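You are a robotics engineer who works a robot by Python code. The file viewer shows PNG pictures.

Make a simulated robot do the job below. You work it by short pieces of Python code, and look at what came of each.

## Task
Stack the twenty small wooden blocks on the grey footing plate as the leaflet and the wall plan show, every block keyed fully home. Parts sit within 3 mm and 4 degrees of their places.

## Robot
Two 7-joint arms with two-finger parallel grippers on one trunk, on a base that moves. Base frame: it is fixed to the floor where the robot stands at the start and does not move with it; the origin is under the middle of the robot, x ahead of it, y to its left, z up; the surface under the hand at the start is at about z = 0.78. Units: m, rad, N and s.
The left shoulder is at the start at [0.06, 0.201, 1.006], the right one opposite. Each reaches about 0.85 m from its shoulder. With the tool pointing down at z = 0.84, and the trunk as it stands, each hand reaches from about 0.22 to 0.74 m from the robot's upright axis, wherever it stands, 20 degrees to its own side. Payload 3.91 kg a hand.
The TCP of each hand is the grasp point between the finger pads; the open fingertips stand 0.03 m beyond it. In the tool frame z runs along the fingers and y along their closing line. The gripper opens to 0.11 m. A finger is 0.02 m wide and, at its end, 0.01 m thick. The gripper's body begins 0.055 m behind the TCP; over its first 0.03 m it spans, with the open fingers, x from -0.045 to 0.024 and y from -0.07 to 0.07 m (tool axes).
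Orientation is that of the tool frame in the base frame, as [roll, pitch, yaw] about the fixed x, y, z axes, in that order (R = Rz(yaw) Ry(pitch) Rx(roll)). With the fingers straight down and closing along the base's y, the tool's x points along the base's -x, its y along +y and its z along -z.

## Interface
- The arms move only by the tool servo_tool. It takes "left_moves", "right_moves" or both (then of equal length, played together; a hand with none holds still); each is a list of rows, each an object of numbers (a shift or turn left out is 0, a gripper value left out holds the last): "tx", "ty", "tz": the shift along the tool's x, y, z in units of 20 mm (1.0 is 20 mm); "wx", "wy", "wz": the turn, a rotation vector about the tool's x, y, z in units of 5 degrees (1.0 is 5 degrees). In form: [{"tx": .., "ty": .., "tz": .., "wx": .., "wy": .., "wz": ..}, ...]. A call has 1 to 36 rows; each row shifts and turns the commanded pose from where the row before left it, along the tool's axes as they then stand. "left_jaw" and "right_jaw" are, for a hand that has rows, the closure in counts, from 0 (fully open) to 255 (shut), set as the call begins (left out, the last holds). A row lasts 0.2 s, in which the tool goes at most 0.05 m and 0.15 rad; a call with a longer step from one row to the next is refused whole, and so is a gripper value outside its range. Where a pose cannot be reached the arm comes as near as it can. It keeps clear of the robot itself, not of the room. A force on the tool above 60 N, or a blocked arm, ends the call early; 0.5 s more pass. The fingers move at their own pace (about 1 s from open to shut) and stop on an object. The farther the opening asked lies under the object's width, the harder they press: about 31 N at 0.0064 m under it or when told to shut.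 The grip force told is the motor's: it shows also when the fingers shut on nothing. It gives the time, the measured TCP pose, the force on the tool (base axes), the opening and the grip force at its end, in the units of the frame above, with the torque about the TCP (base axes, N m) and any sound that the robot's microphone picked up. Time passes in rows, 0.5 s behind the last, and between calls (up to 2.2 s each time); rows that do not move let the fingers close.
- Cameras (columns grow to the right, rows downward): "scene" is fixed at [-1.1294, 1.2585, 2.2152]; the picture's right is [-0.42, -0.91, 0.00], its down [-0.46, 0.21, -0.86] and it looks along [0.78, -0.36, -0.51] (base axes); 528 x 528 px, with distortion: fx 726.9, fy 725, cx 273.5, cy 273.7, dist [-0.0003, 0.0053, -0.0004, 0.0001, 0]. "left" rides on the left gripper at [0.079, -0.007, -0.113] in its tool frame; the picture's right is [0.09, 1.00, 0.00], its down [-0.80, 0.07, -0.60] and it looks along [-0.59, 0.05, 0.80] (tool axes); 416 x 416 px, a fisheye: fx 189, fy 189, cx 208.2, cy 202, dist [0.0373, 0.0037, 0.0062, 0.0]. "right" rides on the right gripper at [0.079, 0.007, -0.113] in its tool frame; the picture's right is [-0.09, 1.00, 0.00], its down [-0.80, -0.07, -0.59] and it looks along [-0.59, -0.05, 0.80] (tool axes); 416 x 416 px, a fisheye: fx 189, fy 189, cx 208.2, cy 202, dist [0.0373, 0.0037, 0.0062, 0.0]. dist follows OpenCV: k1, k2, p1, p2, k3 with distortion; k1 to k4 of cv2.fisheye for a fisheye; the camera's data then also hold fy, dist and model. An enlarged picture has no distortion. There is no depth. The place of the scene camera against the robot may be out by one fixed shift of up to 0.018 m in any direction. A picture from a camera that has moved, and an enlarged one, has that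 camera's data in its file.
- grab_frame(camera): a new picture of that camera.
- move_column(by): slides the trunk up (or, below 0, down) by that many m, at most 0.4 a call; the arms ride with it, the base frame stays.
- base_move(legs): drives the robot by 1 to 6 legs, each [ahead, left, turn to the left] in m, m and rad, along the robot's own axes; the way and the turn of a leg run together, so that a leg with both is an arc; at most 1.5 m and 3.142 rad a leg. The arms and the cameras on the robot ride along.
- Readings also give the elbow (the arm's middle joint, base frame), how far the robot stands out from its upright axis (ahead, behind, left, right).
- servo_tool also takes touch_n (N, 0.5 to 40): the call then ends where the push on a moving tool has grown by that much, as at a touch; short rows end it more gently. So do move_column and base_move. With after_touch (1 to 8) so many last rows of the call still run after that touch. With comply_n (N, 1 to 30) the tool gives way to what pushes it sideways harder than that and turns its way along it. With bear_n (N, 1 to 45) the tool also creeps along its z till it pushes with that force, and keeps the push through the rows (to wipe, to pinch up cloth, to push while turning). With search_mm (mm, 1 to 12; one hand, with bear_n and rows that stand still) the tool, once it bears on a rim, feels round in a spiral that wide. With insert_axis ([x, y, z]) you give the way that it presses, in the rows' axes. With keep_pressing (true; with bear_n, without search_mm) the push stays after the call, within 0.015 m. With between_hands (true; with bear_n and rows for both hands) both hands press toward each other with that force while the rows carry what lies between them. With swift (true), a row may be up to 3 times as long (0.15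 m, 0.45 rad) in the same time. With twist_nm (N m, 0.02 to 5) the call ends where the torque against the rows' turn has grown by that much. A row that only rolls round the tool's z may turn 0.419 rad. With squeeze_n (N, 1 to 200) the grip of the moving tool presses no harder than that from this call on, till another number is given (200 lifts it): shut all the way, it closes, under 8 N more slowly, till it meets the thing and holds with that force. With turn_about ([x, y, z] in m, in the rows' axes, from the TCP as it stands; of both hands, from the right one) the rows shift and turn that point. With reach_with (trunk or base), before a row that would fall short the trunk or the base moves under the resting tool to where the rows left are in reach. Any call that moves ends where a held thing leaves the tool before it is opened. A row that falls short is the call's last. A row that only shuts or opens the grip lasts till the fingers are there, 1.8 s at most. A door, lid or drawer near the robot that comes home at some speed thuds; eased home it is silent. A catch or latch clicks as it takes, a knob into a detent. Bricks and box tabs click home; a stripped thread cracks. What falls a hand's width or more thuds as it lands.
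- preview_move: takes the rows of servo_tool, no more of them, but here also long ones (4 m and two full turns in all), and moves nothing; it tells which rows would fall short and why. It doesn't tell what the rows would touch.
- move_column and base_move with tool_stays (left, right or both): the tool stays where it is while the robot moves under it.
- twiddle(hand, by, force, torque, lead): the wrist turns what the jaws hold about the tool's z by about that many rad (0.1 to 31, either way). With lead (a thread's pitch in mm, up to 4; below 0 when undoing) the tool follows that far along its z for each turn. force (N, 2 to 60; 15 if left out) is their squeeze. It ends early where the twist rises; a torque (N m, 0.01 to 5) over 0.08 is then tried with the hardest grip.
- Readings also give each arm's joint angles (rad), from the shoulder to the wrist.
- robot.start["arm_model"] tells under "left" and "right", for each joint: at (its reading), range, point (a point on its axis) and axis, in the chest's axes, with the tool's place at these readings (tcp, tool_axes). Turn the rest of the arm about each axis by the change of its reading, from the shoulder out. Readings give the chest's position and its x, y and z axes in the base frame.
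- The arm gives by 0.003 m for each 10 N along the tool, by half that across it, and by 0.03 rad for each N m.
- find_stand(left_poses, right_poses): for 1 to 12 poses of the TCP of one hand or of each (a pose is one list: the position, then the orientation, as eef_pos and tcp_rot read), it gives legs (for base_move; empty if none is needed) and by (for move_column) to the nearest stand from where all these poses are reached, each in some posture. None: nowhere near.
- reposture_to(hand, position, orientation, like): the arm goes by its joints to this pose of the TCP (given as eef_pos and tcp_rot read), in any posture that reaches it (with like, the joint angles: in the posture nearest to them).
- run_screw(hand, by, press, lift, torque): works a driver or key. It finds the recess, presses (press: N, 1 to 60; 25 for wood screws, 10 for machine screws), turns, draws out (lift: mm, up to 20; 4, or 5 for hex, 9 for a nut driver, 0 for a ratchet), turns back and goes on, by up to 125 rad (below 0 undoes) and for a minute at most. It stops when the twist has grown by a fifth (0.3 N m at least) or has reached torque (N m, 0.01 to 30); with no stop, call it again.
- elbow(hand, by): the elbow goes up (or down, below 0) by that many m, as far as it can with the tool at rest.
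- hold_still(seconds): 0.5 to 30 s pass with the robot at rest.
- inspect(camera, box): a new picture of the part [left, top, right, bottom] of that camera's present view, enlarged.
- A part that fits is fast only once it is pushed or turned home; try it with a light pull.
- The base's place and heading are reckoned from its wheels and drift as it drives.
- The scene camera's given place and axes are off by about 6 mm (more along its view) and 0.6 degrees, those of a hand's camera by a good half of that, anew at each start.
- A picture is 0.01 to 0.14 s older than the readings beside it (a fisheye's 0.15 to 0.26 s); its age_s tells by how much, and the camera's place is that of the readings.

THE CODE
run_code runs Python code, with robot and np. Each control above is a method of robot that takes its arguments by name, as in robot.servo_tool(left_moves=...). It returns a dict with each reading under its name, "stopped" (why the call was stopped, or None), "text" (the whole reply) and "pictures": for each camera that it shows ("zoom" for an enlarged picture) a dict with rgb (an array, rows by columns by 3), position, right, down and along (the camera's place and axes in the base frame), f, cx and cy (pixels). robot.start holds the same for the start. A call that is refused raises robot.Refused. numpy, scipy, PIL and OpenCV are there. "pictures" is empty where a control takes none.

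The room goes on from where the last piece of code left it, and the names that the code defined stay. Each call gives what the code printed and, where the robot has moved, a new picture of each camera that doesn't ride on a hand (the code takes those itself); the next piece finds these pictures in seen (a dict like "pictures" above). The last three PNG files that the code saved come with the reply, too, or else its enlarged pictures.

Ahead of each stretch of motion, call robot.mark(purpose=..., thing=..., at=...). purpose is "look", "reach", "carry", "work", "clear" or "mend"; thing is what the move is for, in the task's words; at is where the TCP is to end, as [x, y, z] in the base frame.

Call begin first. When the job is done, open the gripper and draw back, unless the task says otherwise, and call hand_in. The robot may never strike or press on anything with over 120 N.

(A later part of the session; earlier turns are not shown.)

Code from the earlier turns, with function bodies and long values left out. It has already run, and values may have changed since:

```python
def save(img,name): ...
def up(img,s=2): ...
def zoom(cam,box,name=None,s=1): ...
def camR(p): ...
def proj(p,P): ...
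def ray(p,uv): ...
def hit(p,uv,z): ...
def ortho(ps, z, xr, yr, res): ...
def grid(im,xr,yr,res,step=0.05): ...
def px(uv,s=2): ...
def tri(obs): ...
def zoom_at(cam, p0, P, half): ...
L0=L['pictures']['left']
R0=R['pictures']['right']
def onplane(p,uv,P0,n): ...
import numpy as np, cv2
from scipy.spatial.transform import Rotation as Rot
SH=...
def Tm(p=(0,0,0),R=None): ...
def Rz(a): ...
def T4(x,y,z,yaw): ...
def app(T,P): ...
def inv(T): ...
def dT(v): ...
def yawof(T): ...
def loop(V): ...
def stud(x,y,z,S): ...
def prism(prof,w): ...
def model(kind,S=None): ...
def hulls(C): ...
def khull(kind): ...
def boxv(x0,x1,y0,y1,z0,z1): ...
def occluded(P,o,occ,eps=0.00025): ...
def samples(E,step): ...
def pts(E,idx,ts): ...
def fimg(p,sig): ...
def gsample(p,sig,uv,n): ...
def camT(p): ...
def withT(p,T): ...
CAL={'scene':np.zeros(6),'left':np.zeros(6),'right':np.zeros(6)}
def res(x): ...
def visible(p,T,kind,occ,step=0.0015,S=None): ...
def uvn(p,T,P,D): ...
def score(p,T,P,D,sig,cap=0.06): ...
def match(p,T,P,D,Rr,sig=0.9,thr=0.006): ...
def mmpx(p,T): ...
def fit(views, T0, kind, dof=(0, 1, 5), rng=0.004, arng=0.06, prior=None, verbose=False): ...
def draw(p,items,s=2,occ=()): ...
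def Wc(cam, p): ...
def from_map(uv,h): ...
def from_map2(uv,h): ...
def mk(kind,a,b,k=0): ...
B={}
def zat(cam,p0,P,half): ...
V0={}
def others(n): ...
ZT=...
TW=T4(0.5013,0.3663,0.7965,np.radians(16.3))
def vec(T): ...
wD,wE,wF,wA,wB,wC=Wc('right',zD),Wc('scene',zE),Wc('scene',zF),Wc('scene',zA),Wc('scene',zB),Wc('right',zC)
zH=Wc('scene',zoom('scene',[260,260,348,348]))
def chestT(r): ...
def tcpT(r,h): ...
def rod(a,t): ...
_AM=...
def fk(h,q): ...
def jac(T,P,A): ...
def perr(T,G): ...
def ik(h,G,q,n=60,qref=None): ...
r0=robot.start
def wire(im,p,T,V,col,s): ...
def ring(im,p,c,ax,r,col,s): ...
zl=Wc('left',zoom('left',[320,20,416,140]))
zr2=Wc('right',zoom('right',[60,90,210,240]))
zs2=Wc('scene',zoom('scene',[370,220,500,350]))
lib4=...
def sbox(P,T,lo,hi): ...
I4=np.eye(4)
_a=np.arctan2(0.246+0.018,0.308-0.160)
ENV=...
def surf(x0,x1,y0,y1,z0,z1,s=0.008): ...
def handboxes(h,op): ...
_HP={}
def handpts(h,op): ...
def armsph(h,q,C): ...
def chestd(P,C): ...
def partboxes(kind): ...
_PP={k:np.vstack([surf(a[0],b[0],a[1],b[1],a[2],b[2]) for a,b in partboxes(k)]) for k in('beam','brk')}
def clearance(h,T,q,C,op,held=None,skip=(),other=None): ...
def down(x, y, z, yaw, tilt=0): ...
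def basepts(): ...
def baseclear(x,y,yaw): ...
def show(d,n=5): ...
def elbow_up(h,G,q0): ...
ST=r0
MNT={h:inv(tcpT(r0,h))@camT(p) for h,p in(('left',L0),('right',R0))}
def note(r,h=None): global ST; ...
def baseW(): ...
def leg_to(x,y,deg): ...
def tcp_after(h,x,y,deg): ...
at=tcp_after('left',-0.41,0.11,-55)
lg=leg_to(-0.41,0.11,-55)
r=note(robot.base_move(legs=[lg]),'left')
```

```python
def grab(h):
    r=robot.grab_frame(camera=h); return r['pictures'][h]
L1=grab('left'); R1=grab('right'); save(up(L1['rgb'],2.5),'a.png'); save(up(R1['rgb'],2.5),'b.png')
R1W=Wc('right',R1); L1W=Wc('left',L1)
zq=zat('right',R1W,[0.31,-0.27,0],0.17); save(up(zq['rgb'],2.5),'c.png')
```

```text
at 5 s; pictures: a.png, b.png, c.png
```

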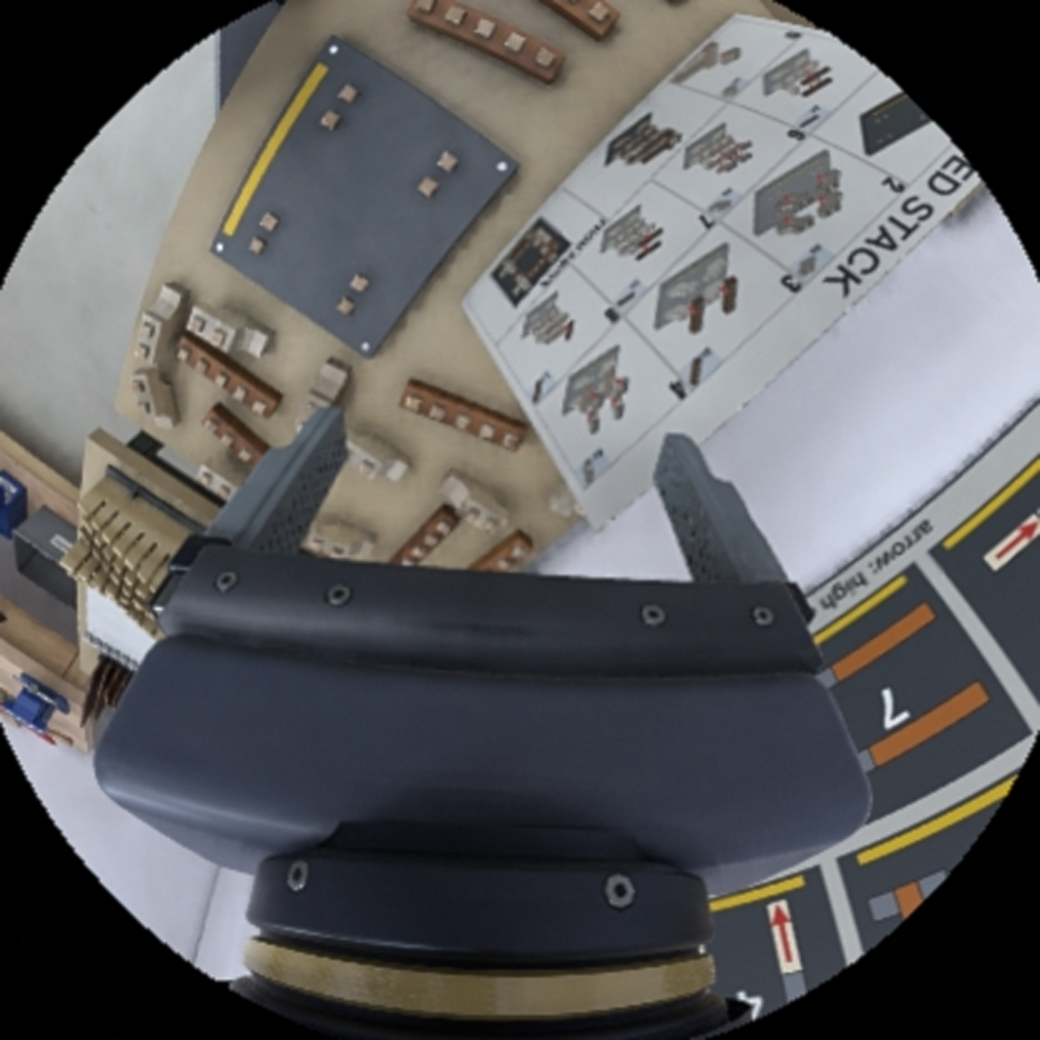

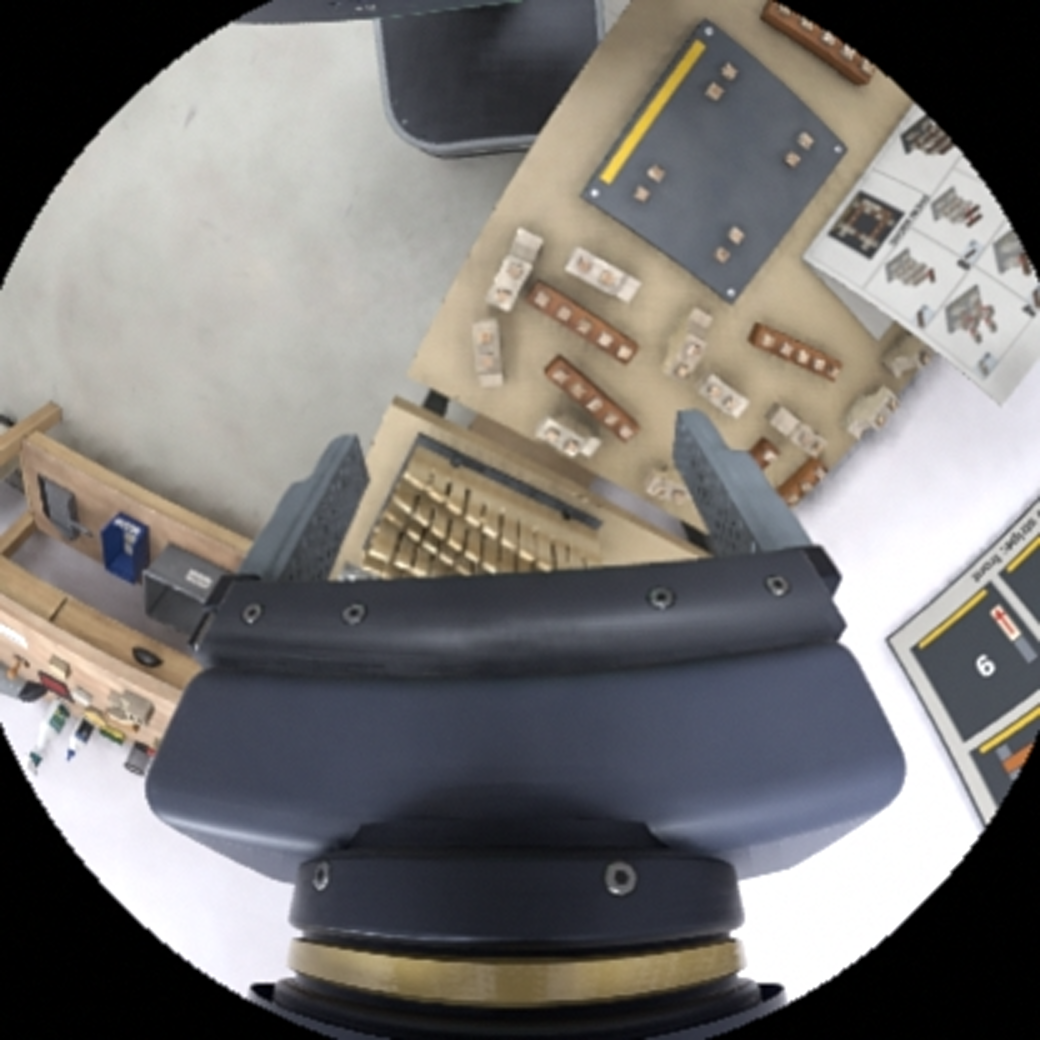

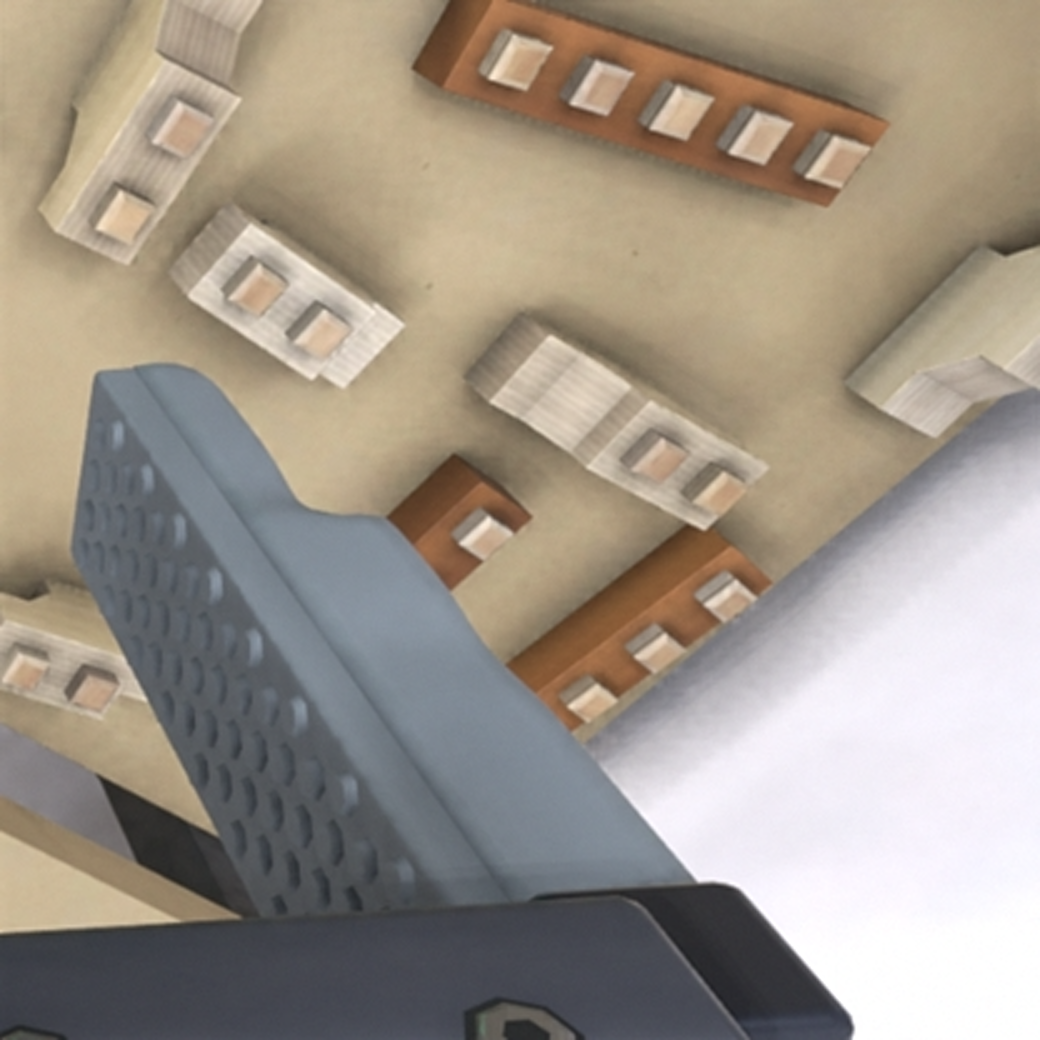

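```python
lib5=r'''
GROUP={}
_model0=model if '_model0' not in globals() else _model0
_MC={}
def model(kind,S=None):
    if S is not None: return _model0(kind,S)
    key=(kind,tuple(sorted(SH.items())))
    if key not in _MC:
        if kind in GROUP:
            E=[];C=[]
            for k,T in GROUP[kind]:
                e,c=model(k); E.append(app(T,e)); C+=[app(T,x) for x in c]
            _MC[key]=(np.vstack(E),C)
        else: _MC[key]=_model0(kind,SH)
    return _MC[key]
def group(items):
    n='g%d'%len(GROUP); GROUP[n]=[(k,T.copy()) for k,T in items]; return n
_HO={}
def handocc(h,op,T):
    k=round(op,3)
    if k not in _HO:
        o=op/2; C=[boxv(-0.03,0.026,-0.06,0.06,-0.1,-0.052)]
        for s in(1,-1): C+=[boxv(-0.012,0.012,s*(o-0.0012),s*(o+0.013),-0.06,0.032),boxv(-0.013,0.013,s*(o-0.0012),s*(o+0.021),-0.08,0.008)]
        _HO[k]=hulls(C)
    return [(T,_HO[k])]
LEAFOCC=[(ENV['leaflet'][0],hulls([boxv(0,0.305,-0.023,0.403,-0.004,0.001)]))]
def tW(h): return inv(TW)@tcpT(ST,h)
def camW(h): return tW(h)@MNT[h]@dT(CAL[h])
def fishW(h): 
    p=withT({k:v for k,v in (L0 if h=='left' else R0).items() if k[0]!='_'},camW(h)); return p
def zpts(h,P,pad=3,maxang=1.2):
    # enlargement that holds the points P (plate frame)
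    uv=proj(fishW(h),P); lo=uv.min(0)-pad; hi=uv.max(0)+pad; c=(lo+hi)/2; hh=max((hi-lo).max()/2,34)
    b=np.r_[c-hh,c+hh]
    for k in(0,1):
        if b[k]<0: b[k+2]-=b[k]; b[k]=0
        if b[k+2]>416: b[k]-=b[k+2]-416; b[k+2]=416
    return Wc(h,zoom(h,np.clip(b,0,416)))
def corners(kind,T,m=0.004):
    return app(T,{'beam':boxv(-0.075-m,0.075+m,-0.015-m,0.015+m,0,0.034),'brk':boxv(-0.045-m,0.045+m,-0.015-m,0.015+m,0,0.058)}[kind])
def occs(h,excl=(),near=None,rad=0.3):
    o=handocc(h,ST[h+'_grip_width'],tW(h))+LEAFOCC
    return o+[(b['T'],khull(b['kind'])) for m,b in B.items() if m not in excl and (near is None or np.linalg.norm(b['T'][:3,3]-near)<rad)]
def eul(T): return Rot.from_matrix(T[:3,:3]).as_euler('xyz',degrees=True)
def fmt(T): return '[%.1f %.1f %.1f | %.2f %.2f %.2f]'%(*(T[:3,3]*1000),*eul(T))
def platezooms(h,m=0.01):
    return [zpts(h,boxv(x0-m,x1+m,s*0.05,s*(0.1+m),0,0.01)) for (x0,x1) in((-0.108,-0.053),(0.053,0.067)) for s in(1,-1)]
'''
open('lib5.py','w').write(lib5); exec(lib5)
HE=[]   # hand-eye log: (stand, hand, tcp in base, camera in plate frame)
for h,p in(('left',V0['plate'][1]),('right',V0['plate'][2])): HE.append((0,h,tcpT(r0,h),camT(p)))
import time
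DD={}
for h,nms in(('left',['plate','b2','k2','b3','b5']),('right',['plate','k2','k3','k4','b3','b4','k5','k7'])):
    t=time.time()
    pz=platezooms(h); oc=occs(h,excl=nms)
    D,info=fit([(p,oc) for p in pz],np.eye(4),'plate',rng=0.012,arng=0.02); print(h,fmt(D),info)
    D,info=fit([(p,oc) for p in pz],D,'plate',dof=range(6),rng=0); print(h,fmt(D),info)
    pz+=[zpts(h,corners(B[n]['kind'],D@B[n]['T'])) for n in nms[1:]]
    g=group([(B[n]['kind'],B[n]['T']) for n in nms])
    D,info=fit([(p,oc) for p in pz],D,g,dof=range(6),rng=0); print(h,fmt(D),info,time.time()-t)
    DD[h]=D; HE.append((1,h,tcpT(ST,h),inv(D)@camW(h)))
save(draw(pz[0],[('plate',D)],2),'a.png')
```

```text
left [-4.1 6.1 0.0 | 0.00 0.00 0.11] {'n': 1920, 'rms': 0.21, 'frac': 0.76, 'sd': array([0.    , 0.0001, 0.0006])}
left [-4.1 6.1 -0.1 | 0.03 0.04 0.10] {'n': 1919, 'rms': 0.21, 'frac': 0.76, 'sd': array([0.0002, 0.0001, 0.0004, 0.0028, 0.0024, 0.001 ])}
left [-4.0 6.1 0.2 | 0.05 0.06 0.10] {'n': 8850, 'rms': 0.26, 'frac': 0.79, 'sd': array([0.    , 0.    , 0.0001, 0.0005, 0.0007, 0.0002])} 11.98860764503479
right [-3.4 4.1 0.0 | 0.00 0.00 0.12] {'n': 2327, 'rms': 0.3, 'frac': 0.74, 'sd': array([0.0001, 0.0001, 0.0008])}
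right [-3.5 4.1 0.2 | 0.08 0.10 0.14] {'n': 2336, 'rms': 0.29, 'frac': 0.74, 'sd': array([0.0001, 0.0001, 0.0005, 0.0033, 0.0044, 0.001 ])}
right [-3.4 4.0 0.2 | -0.13 0.14 0.08] {'n': 17007, 'rms': 0.3, 'frac': 0.75, 'sd': array([0.    , 0.    , 0.0002, 0.0005, 0.0008, 0.0002])} 18.42807126045227
at 5 s; pictures: a.png
```

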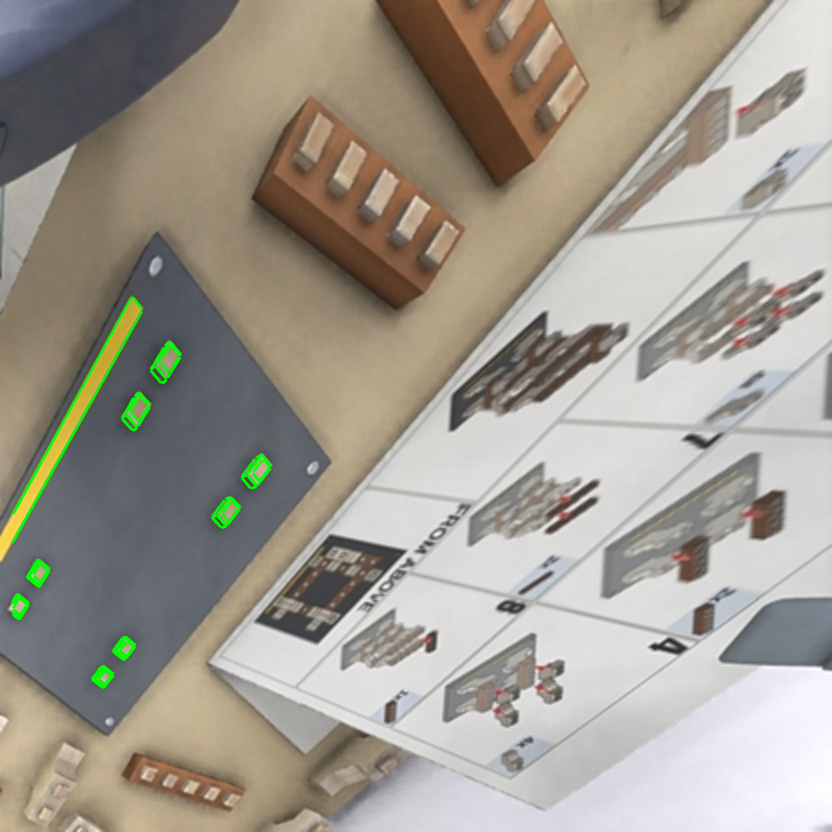

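```python
def flat(D): return T4(D[0,3],D[1,3],D[2,3],yawof(D))
def re(p,D): return withT(p,inv(D)@camT(p))
Dr=DD['right']
zq2=re(zq,Dr)
B['k8']=mk('brk',*hit(zq2,px([(324,333),(259,289)],2.5),ZT+0.058))
B['k9']=mk('brk',*hit(zq2,px([(659,461),(720,492)],2.5),ZT+0.058))
zs_=Wc('scene',zoom('scene',[260,260,348,348]))
a=hit(zq2,px([(489,537)],2.5),ZT+0.034)[0]; b=hit(zH,px([(723,236)]),ZT+0.034)[0]; print(a,b)
B['b7']=mk('beam',a,b,2)
zz=re(zpts('right',boxv(0.36,0.45,-0.17,0.07,-0.02,0.04)),Dr); save(up(zz['rgb'],2.5),'b.png')
for n in ('k8','k9','b7','b6','b5'):
    p=re(zpts('right',corners(B[n]['kind'],B[n]['T'])),Dr); oc=handocc('right',0.11,inv(Dr)@tW('right'))+others(n)
    B[n]['T'],info=fit([(p,oc)],B[n]['T'],B[n]['kind']); print(n,fmt(B[n]['T']),info)
save(draw(zq2,[(b['kind'],b['T']) for b in B.values()],2.5),'a.png')
```

```text
[ 0.3107 -0.2588  0.0162] [ 0.3068 -0.3774  0.0162]
k8 [181.8 -230.4 -17.8 | 0.00 0.00 178.44] {'n': 446, 'rms': 0.4, 'frac': 0.7, 'sd': array([0.0002, 0.0001, 0.0043])}
k9 [319.1 -204.0 -17.8 | 0.00 0.00 4.26] {'n': 533, 'rms': 0.24, 'frac': 0.77, 'sd': array([0.0002, 0.0001, 0.0038])}
b7 [298.7 -322.1 -17.8 | 0.00 0.00 -89.14] {'n': 53, 'rms': 0.23, 'frac': 0.49, 'sd': array([0.0007, 0.0041, 0.0649])}
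b6 [411.7 -291.5 -17.8 | 0.00 0.00 -95.06] {'n': 163, 'rms': 0.19, 'frac': 0.96, 'sd': array([0.0002, 0.0012, 0.0188])}
b5 [240.4 -119.4 -17.8 | 0.00 0.00 15.11] {'n': 954, 'rms': 0.31, 'frac': 0.9, 'sd': array([0.0001, 0.0001, 0.0016])}
at 5 s; pictures: b.png, a.png
```

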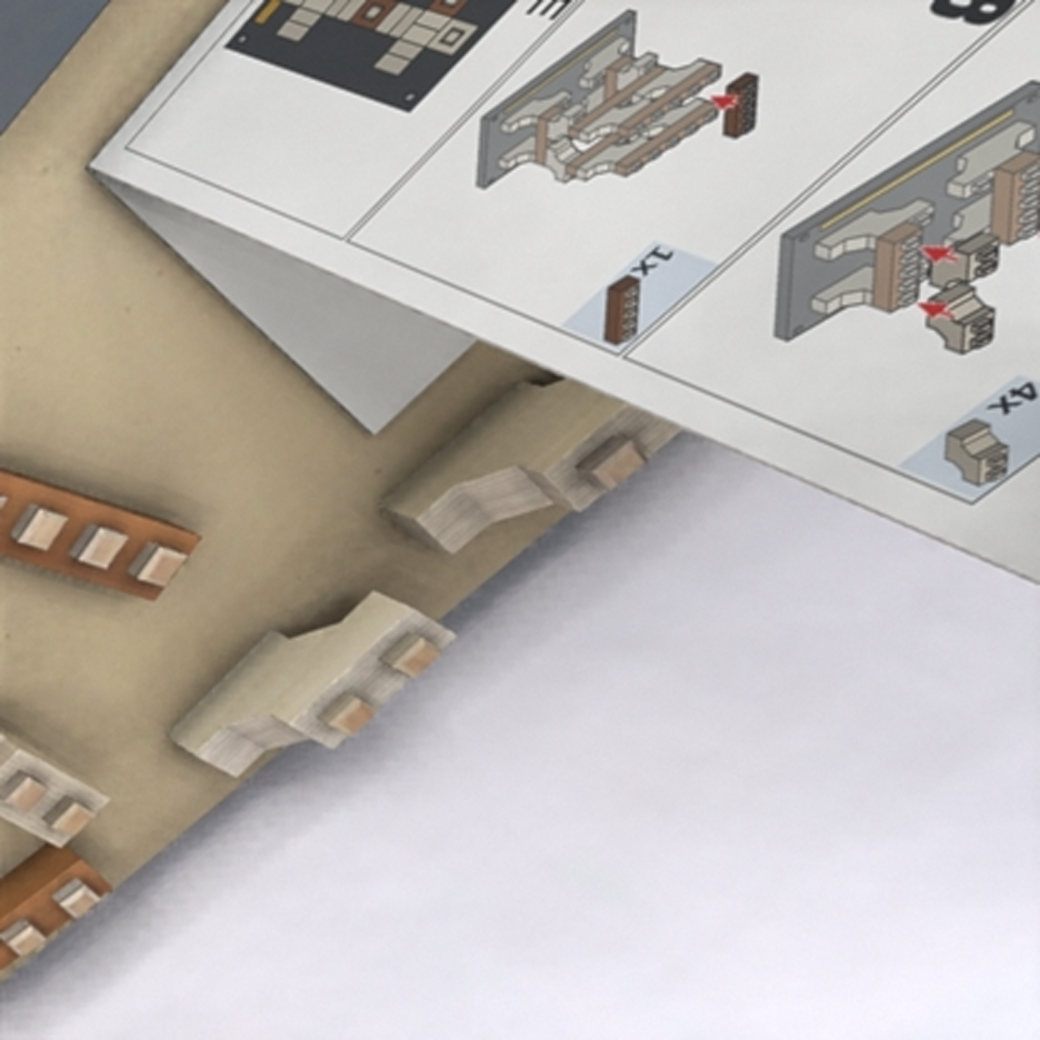

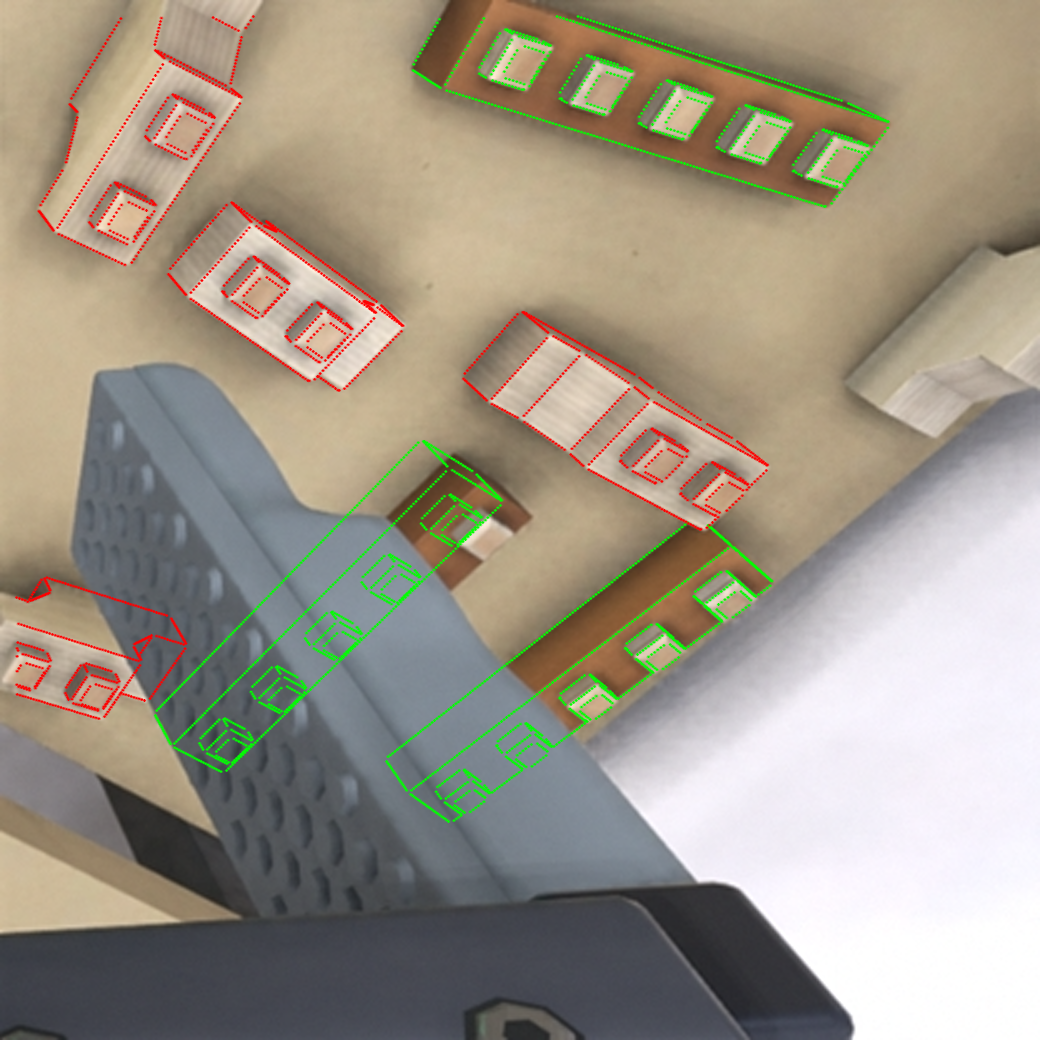

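```python
B['k12']=mk('brk',*hit(zz,px([(352,718),(419,659)],2.5),ZT+0.058))
B['k11']=dict(kind='brk',T=T4(0.3944,0.0064,ZT,np.radians(88)))
for n in('k12','k11'):
    B[n]['T'],info=fit([(zz,LEAFOCC+others(n))],B[n]['T'],'brk'); print(n,fmt(B[n]['T']),info)
B['b7']=mk('beam',np.array([0.3107,-0.2588,0]),np.array([0.3068,-0.3774,0]),2)
zl_=re(zpts('left',corners('beam',B['b7']['T'])),DD['left'])
B['b7']['T'],info=fit([(zl_,handocc('left',0.11,inv(DD['left'])@tW('left'))+others('b7'))],B['b7']['T'],'beam',rng=0.002,arng=0.01); print(fmt(B['b7']['T']),info)
TW=TW@T4(-0.0037,0.005,0.0002,np.radians(0.09))
lib6=r'''
def pose5(T):
    z=T[:3,2]; y=T[:3,1]; yaw=np.arctan2(y[0],-y[1]); ex=np.array([np.cos(yaw),np.sin(yaw),0])
    return np.r_[T[:3,3],yaw,np.arctan2(-z@ex,-z[2])]
def plan(T0,wps,vmax=0.045,wmax=0.135,acc=0.02,blend=0.05,Tend=None,vend=None):
    # wps: rows of (x,y,z,yaw,tilt[,blend]); yaw is unwrapped by the caller. Gives poses, one per row.
    p0=pose5(T0); Pw=[p0]+[np.array(w[:5],float) for w in wps]; bl=[0]+[w[5] if len(w)>5 else blend for w in wps]
    sc_=np.array([1,1,1,vmax/wmax*0.75,vmax/wmax*0.75]); pth=[Pw[0]]
    for i in range(1,len(Pw)-1):
        a,b,c=Pw[i-1:i+2]; la,lc=np.linalg.norm(((b-a)*sc_)),np.linalg.norm(((c-b)*sc_))
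        s=b+(a-b)*min(bl[i]/max(la,1e-9),0.5 if i>1 else 1); e=b+(c-b)*min(bl[i]/max(lc,1e-9),0.5 if i<len(Pw)-2 else 1)
        for t in np.linspace(0,1,12): pth.append((1-t)**2*s+2*t*(1-t)*b+t*t*e)
    pth.append(Pw[-1]); pth=np.array(pth); d=np.diff(pth,axis=0)
    ds=np.maximum(np.linalg.norm(d[:,:3],axis=1),np.linalg.norm(d[:,3:],axis=1)*vmax/wmax)+1e-9; S=np.r_[0,np.cumsum(ds)]; Ls=S[-1]
    n=1
    while True:
        v=np.minimum(vmax,np.minimum(acc*(np.arange(n)+0.7),acc*0.7*(n-np.arange(n)-0.4)))
        if v.sum()>=Ls: break
        n+=1
    s=np.cumsum(v)*Ls/v.sum(); Q=np.stack([np.interp(s,S,pth[:,k]) for k in range(5)],1)
    e0=Rot.from_matrix(down(*p0)[:3,:3].T@T0[:3,:3]).as_rotvec(); e1=np.zeros(3) if Tend is None else Rot.from_matrix(down(*Pw[-1])[:3,:3].T@Tend[:3,:3]).as_rotvec()
    return [down(*q)@dT(np.r_[0,0,0,e0+(e1-e0)*si/Ls]) for q,si in zip(Q,s)]
def rows_of(T0,Ts):
    out=[]
    for T in Ts:
        v=vec(inv(T0)@T); out.append(dict(zip(('tx','ty','tz','wx','wy','wz'),[float(x) for x in np.r_[v[:3]/0.02,np.degrees(v[3:])/5]]))); T0=T
    return out
def otherarm(h):
    g='left' if h=='right' else 'right'; C=inv(TW)@chestT(ST); a=armsph(g,np.array(ST[g+'_joint angles']),C); T=tW(g)
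    P=[v[0] for v in a.values()]+[app(T,[(0,0,0.01),(0,0.04,-0.07),(0,-0.04,-0.07),(0,0.05,0),(0,-0.05,0),(0.085,0,-0.12)])]
    return np.vstack(P),np.concatenate([np.broadcast_to(v[1],len(v[0])) for v in a.values()]+[[0.03,0.045,0.045,0.035,0.035,0.03]])
HELD={'left':None,'right':None}
def check(h,Ts,op,skip=(),q=None,n=6,quiet=False):
    C=inv(TW)@chestT(ST); q=np.array(ST[h+'_joint angles']) if q is None else q; worst={}; oa=otherarm(h); emax=0; lim=9; rg=_AM[h]['rg']
    for i,T in enumerate(Ts):
        q,e=ik(h,inv(C)@T,q); emax=max(emax,e); lim=min(lim,np.minimum(q-rg[:,0],rg[:,1]-q).min())
        for k,v in clearance(h,T,q,C,op[i] if np.ndim(op) else op,HELD[h],skip,oa).items(): worst[k]=min(worst.get(k,9),v)
    if not quiet: print('check rows=%d ikerr=%.4f lim=%.2f q=%s :: %s'%(len(Ts),emax,lim,q.round(2),show(worst,n)))
    return worst,q,emax
def jawc(w): return int(round(np.clip(255*(1-w/0.11),0,255)))
def preview(h,Ts):
    r=robot.preview_move(**{h+'_moves':rows_of(tW(h),Ts)}); return r
def run(h,Ts,jaw=None,still=0,**kw):
    rows=rows_of(tW(h),Ts)+[{'tx':0.0}]*still
    a={h+'_moves':rows}
    if jaw is not None: a[h+'_jaw']=jaw
    r=note(robot.servo_tool(**a,**kw),h)
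    if Ts: print('   off by',fmt(Tm(tW(h)[:3,3]-Ts[-1][:3,3],tW(h)[:3,:3]@Ts[-1][:3,:3].T)),'q',np.round(r[h+'_joint angles'],2),'chest z %.3f'%r['chest position'][2])
    return r
def mark(purpose,thing,P): robot.mark(purpose=purpose,thing=thing,at=[float(v) for v in app(TW,np.asarray(P)[:3])])
'''
open('lib6.py','w').write(lib6); exec(lib6)
print(baseW(),pose5(tW('left')))
lg=leg_to(-0.338,0.11,np.degrees(baseW()[2])); print(lg, baseclear(-0.338,0.11,baseW()[2]))
robot.mark(purpose='reach',thing='wooden brackets behind the leaflet',at=tcp_after('left',-0.338,0.11,np.degrees(baseW()[2])))
r=note(robot.base_move(legs=[lg]),'left'); print(baseW())
Ts=plan(tW('left'),[(0.365,0.2,0.33,np.pi/2,0)]); check('left',Ts,0.11); print(preview('left',Ts)['text'])
```

```text
k12 [412.0 -105.5 -17.8 | 0.00 0.00 95.93] {'n': 548, 'rms': 0.31, 'frac': 0.81, 'sd': array([0.0002, 0.0003, 0.01  ])}
k11 [398.2 9.3 -17.8 | 0.00 0.00 88.57] {'n': 327, 'rms': 0.41, 'frac': 0.64, 'sd': array([0.0002, 0.0004, 0.0146])}
[310.9 -320.0 -17.8 | 0.00 0.00 -91.36] {'n': 320, 'rms': 0.23, 'frac': 0.9, 'sd': array([0.0002, 0.0002, 0.0046])}
[-0.4068  0.1111 -0.9571] [ 0.1856  0.0446  0.3801  2.1859 -0.003 ]
[0.04057051697767862, 0.055593961659586084, 0.0] {'shelf': 0.026, 'legR': 0.249, 'legL': 0.06}
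t=6.6 stop=None [] W=[0.2533 0.042  0.3796] yaw=125.2 F=[-1.3  0.2 -0.1] M=[-0.02  0.03 -0.05] w=0.1098 g=0
[-0.3371  0.1112 -0.9541]
check rows=7 ikerr=0.0000 lim=0.65 q=[ 0.74  0.36 -0.21  1.19 -0.14  1.32 -1.53] :: fin+/board 8, fin+/wall 22, tip-/leaflet 54
every row is in reach
at 7 s; pictures: scene, 122_zoom.png
```

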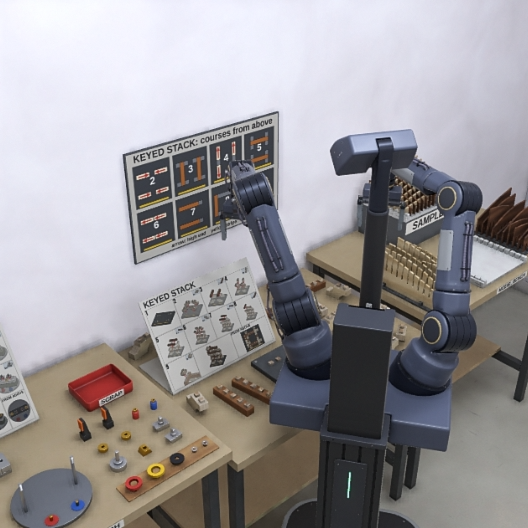

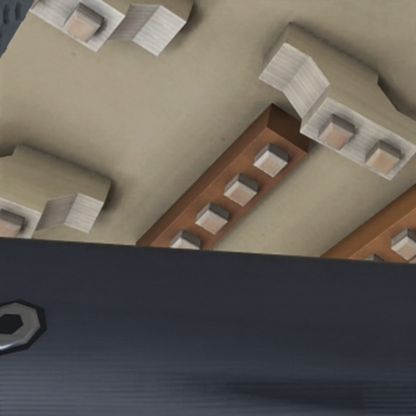

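```python
def locate(h,nms,rng=0.004,arng=0.01,pz=None):
    pz=platezooms(h)[2:]+[zpts(h,boxv(-0.11,-0.05,-0.11,-0.02,0,0.01))] if 'plate' in nms else []
    pz+=[zpts(h,corners(B[n]['kind'],B[n]['T'])) for n in nms if n!='plate']
    oc=occs(h,excl=nms); g=group([(B[n]['kind'],B[n]['T']) for n in nms])
    D,info=fit([(p,oc) for p in pz],np.eye(4),g,rng=rng,arng=arng); D,info=fit([(p,oc) for p in pz],D,g,dof=range(6),rng=0); print(h,fmt(D),info); return D,pz
STAND=2
for h,nms in(('left',['plate','b5','k7','k12','k9']),('right',['plate','k2','k3','k4','b3','k5'])):
    DD[h],_=locate(h,nms); HE.append((STAND,h,tcpT(ST,h),inv(DD[h])@camW(h)))
L2=grab('left'); save(up(L2['rgb'],2.5),'a.png')
zb=re(zpts('left',boxv(0.44,0.45,0.0,0.2,0.27,0.34)),DD['left']); save(up(zb['rgb'],2.5),'b.png')
zbs=Wc('scene',zoom('scene',[125,180,213,268]))
```

```text
left [-1.5 1.1 0.3 | -0.05 -0.09 -0.22] {'n': 4634, 'rms': 0.24, 'frac': 0.83, 'sd': array([0.0001, 0.0001, 0.0001, 0.0009, 0.0007, 0.0003])}
right [-2.3 -0.7 0.9 | 0.00 -0.10 0.03] {'n': 9248, 'rms': 0.32, 'frac': 0.74, 'sd': array([0.0001, 0.    , 0.0002, 0.0007, 0.0013, 0.0002])}
at 7 s; pictures: a.png, b.png
```

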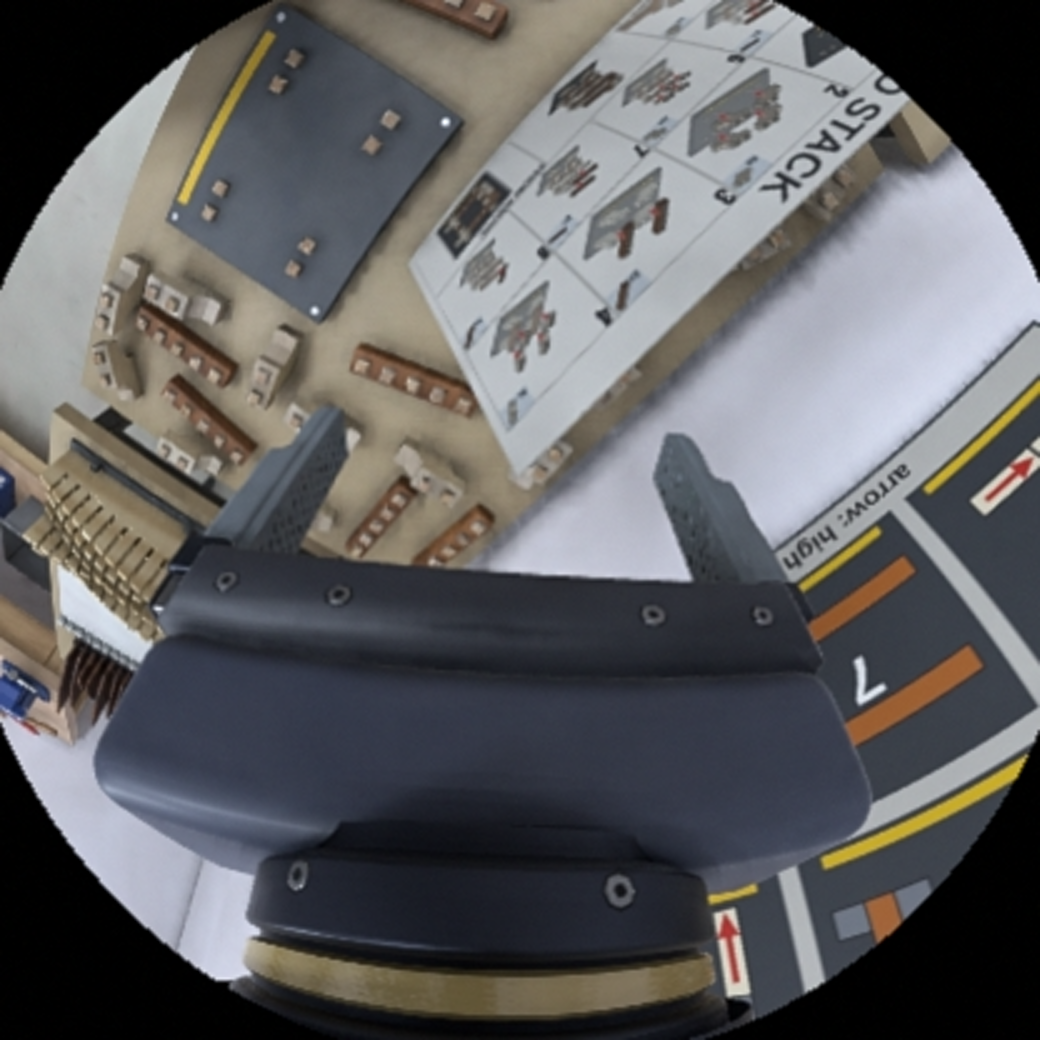

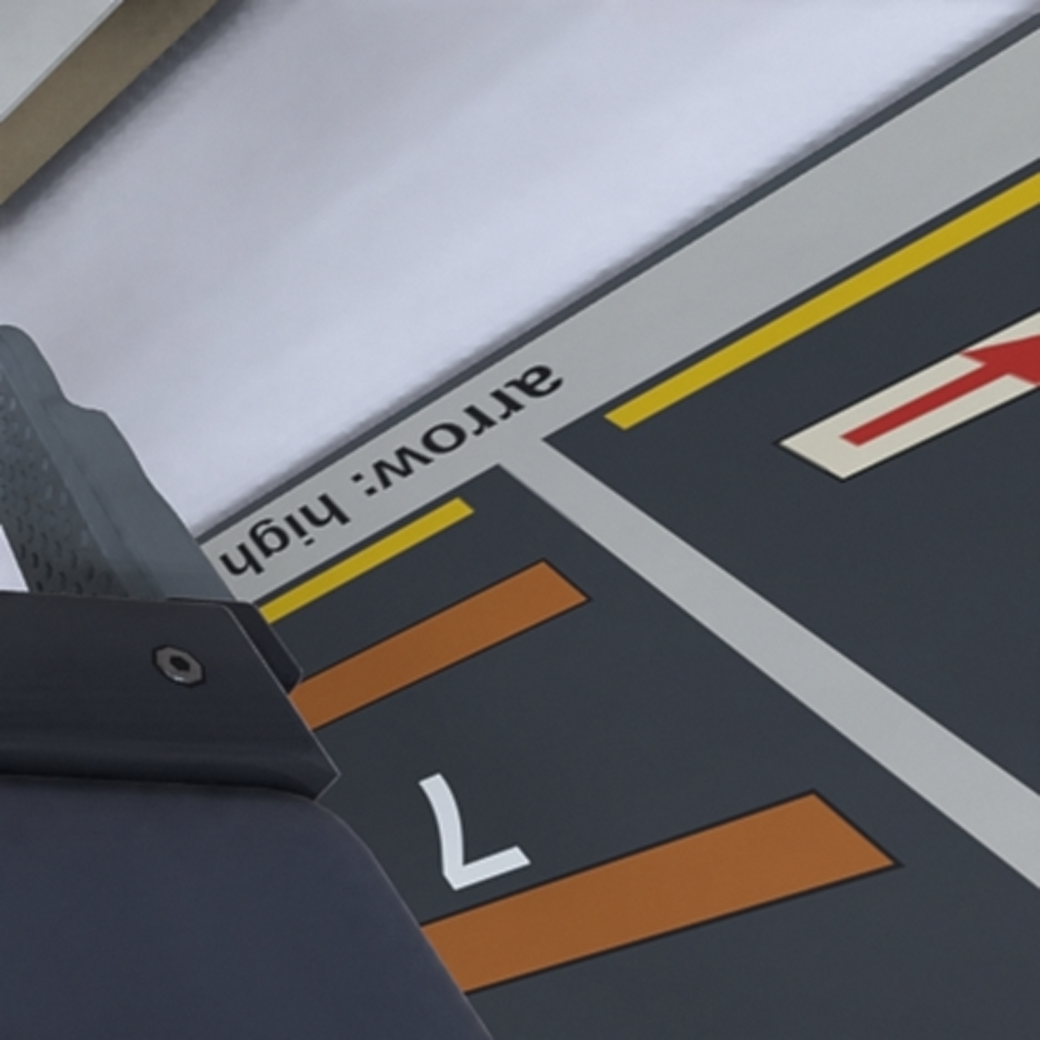

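```python
for a,b in [((897,866),(643,337)),((815,793),(647,384)),((589,599),(658,552)),((545,560),(662,598)),((543,438),(602,723))]: print('board',tri([(zb,px(a,2.5)),(zbs,px(b))]))
print('wall',hit(zb,px([(0,205),(215,0)],2.5),ZT))
L2W=re(Wc('left',L2),DD['left'])
print('leaf corner',tri([(L2W,px((520,478),2.5)),(wD,px((527,737))),(wF,(396,24))]), hit(L2W,px([(520,478),(700,302),(880,130)],2.5),0.2456))
zt_=re(zpts('left',boxv(0.38,0.45,0.17,0.4,-0.02,0.04)),DD['left']); save(up(zt_['rgb'],2.5),'a.png')
zb0=re(zpts('left',boxv(0.30,0.32,-0.04,0.02,0.23,0.25)),DD['left']); save(up(zb0['rgb'],2.5),'b.png')
```

```text
board (array([0.4664, 0.1273, 0.4154]), np.float64(0.00041210148762878534))
board (array([0.4658, 0.1275, 0.4016]), np.float64(0.0002920006347961428))
board (array([0.4661, 0.1275, 0.3506]), np.float64(3.7006708415931966e-05))
board (array([0.4655, 0.1277, 0.3371]), np.float64(0.00021796384712767319))
board (array([0.4658, 0.1499, 0.3061]), np.float64(0.00025490753188254155))
wall [[ 0.4595  0.0803 -0.0178]
 [ 0.4581  0.2285 -0.0178]]
leaf corner (array([ 0.309 , -0.0201,  0.2454]), np.float64(0.0009471007068478604)) [[ 0.3095 -0.0199  0.2456]
 [ 0.3097  0.1275  0.2456]
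 [ 0.3096  0.2738  0.2456]]
at 7 s; pictures: a.png, b.png
```

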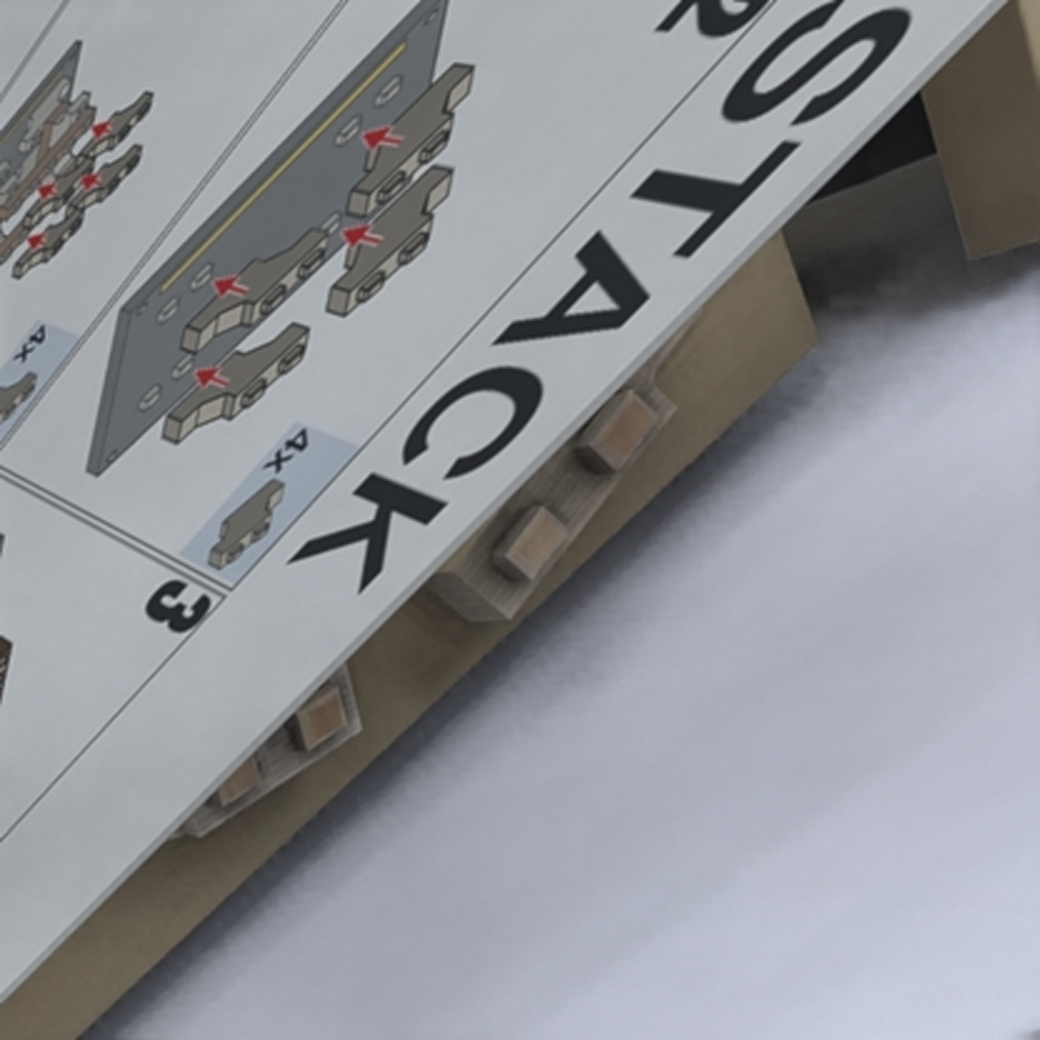

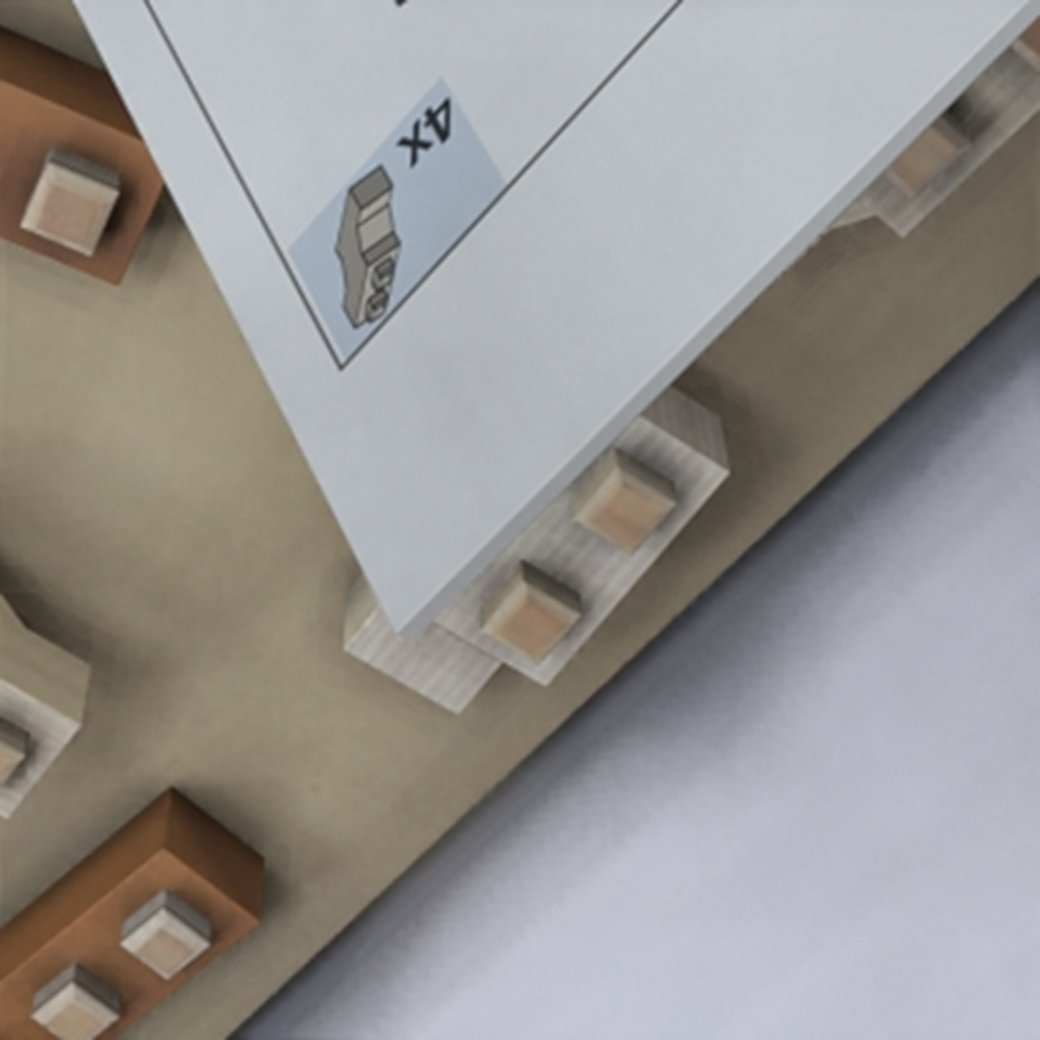

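```python
ENV['wall']=(I4,(0.472,-3,-1),(1,3,3)); ENV['board']=(I4,(0.465,-0.31,0.268),(0.5,0.31,0.66))
ENV['leaflet']=(ENV['leaflet'][0],(0,-0.021,-0.005),(0.303,0.401,0))
B['k13']=mk('brk',*hit(zt_,px([(238,783),(322,717)],2.5),ZT+0.058))
for n,p in(('k13',zt_),('k10',zt_),('k11',zb0)):
    T,info=fit([(p,LEAFOCC)],B[n]['T'],'brk',rng=0.002,arng=0.04); print(n,fmt(B[n]['T']),fmt(T),info); B[n]['T']=T
TW=TW@T4(-0.002,0.0003,0.0005,np.radians(-0.1))
def grasp5(n,flip,dx=None,hz=None):
    b=B[n]; brk=b['kind']=='brk'; dx=(-0.004 if brk else 0) if dx is None else dx; hz=(0.022 if brk else 0.004) if hz is None else hz
    return np.r_[app(b['T'],[dx,0,hz+0.03]),yawof(b['T'])+(np.pi if flip else 0),0]
def near(a,ref): return a+2*np.pi*np.round((ref-a)/(2*np.pi))
g=grasp5('k11',False,hz=0.024); print(g)
Ts=plan(tW('left'),[(0.386,g[1],0.33,g[3],0,0.06),(0.39,g[1],0.15,g[3],0),(g[0],g[1],0.095,g[3],0)])
w,q,e=check('left',Ts,0.055); check('left',plan(Ts[-1],[g]),0.055,q=q); print(preview('left',Ts)['text'])
mark('reach','wooden bracket behind the leaflet',g)
r=run('left',Ts,jaw=jawc(0.055))
save(up(grab('left')['rgb'],2.5),'a.png')
```

```text
k13 [400.1 222.4 -17.8 | 0.00 0.00 81.15] [399.0 223.8 -17.8 | 0.00 0.00 75.41] {'n': 156, 'rms': 0.25, 'frac': 0.83, 'sd': array([0.0003, 0.0003, 0.0152])}
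k10 [408.2 352.1 -17.8 | 0.00 0.00 -76.50] [408.2 352.2 -17.8 | 0.00 0.00 -76.37] {'n': 259, 'rms': 0.22, 'frac': 0.79, 'sd': array([0.0001, 0.0003, 0.0122])}
k11 [398.2 9.3 -17.8 | 0.00 0.00 88.57] [397.8 9.5 -17.8 | 0.00 0.00 88.72] {'n': 54, 'rms': 0.16, 'frac': 0.88, 'sd': array([0.0003, 0.0002, 0.0225])}
[0.3977 0.0055 0.0362 1.5484 0.    ]
check rows=12 ikerr=0.0000 lim=0.60 q=[ 0.6   0.93 -0.07  1.06 -0.28  0.96 -1.14] :: body/wall 19, body/board 20, body/leaflet 23, wrist/board 25, tip-/k11 28, fin-/leaflet 32
check rows=4 ikerr=0.0000 lim=0.97 q=[ 0.63  1.05 -0.07  1.01 -0.28  0.88 -1.14] :: tip-/k11 13, fore/leaflet 18, body/wall 19, tip-/foot 23, tip+/table 24, wrist/board 25
every row is in reach
t=10.0 stop=None ["left joints allow a turn about the tool's z of: [2.094, -4.712]"] W=[0.3965 0.0055 0.0968] yaw=88.6 F=[-0.3 -0.1  1. ] M=[-0.02 -0.   -0.02] w=0.0548 g=0
   off by [-1.2 0.0 1.8 | -0.12 -0.20 -0.10] q [ 0.6   0.92 -0.07  1.08 -0.28  0.95 -1.13] chest z 1.137
at 10 s; pictures: scene, a.png
```

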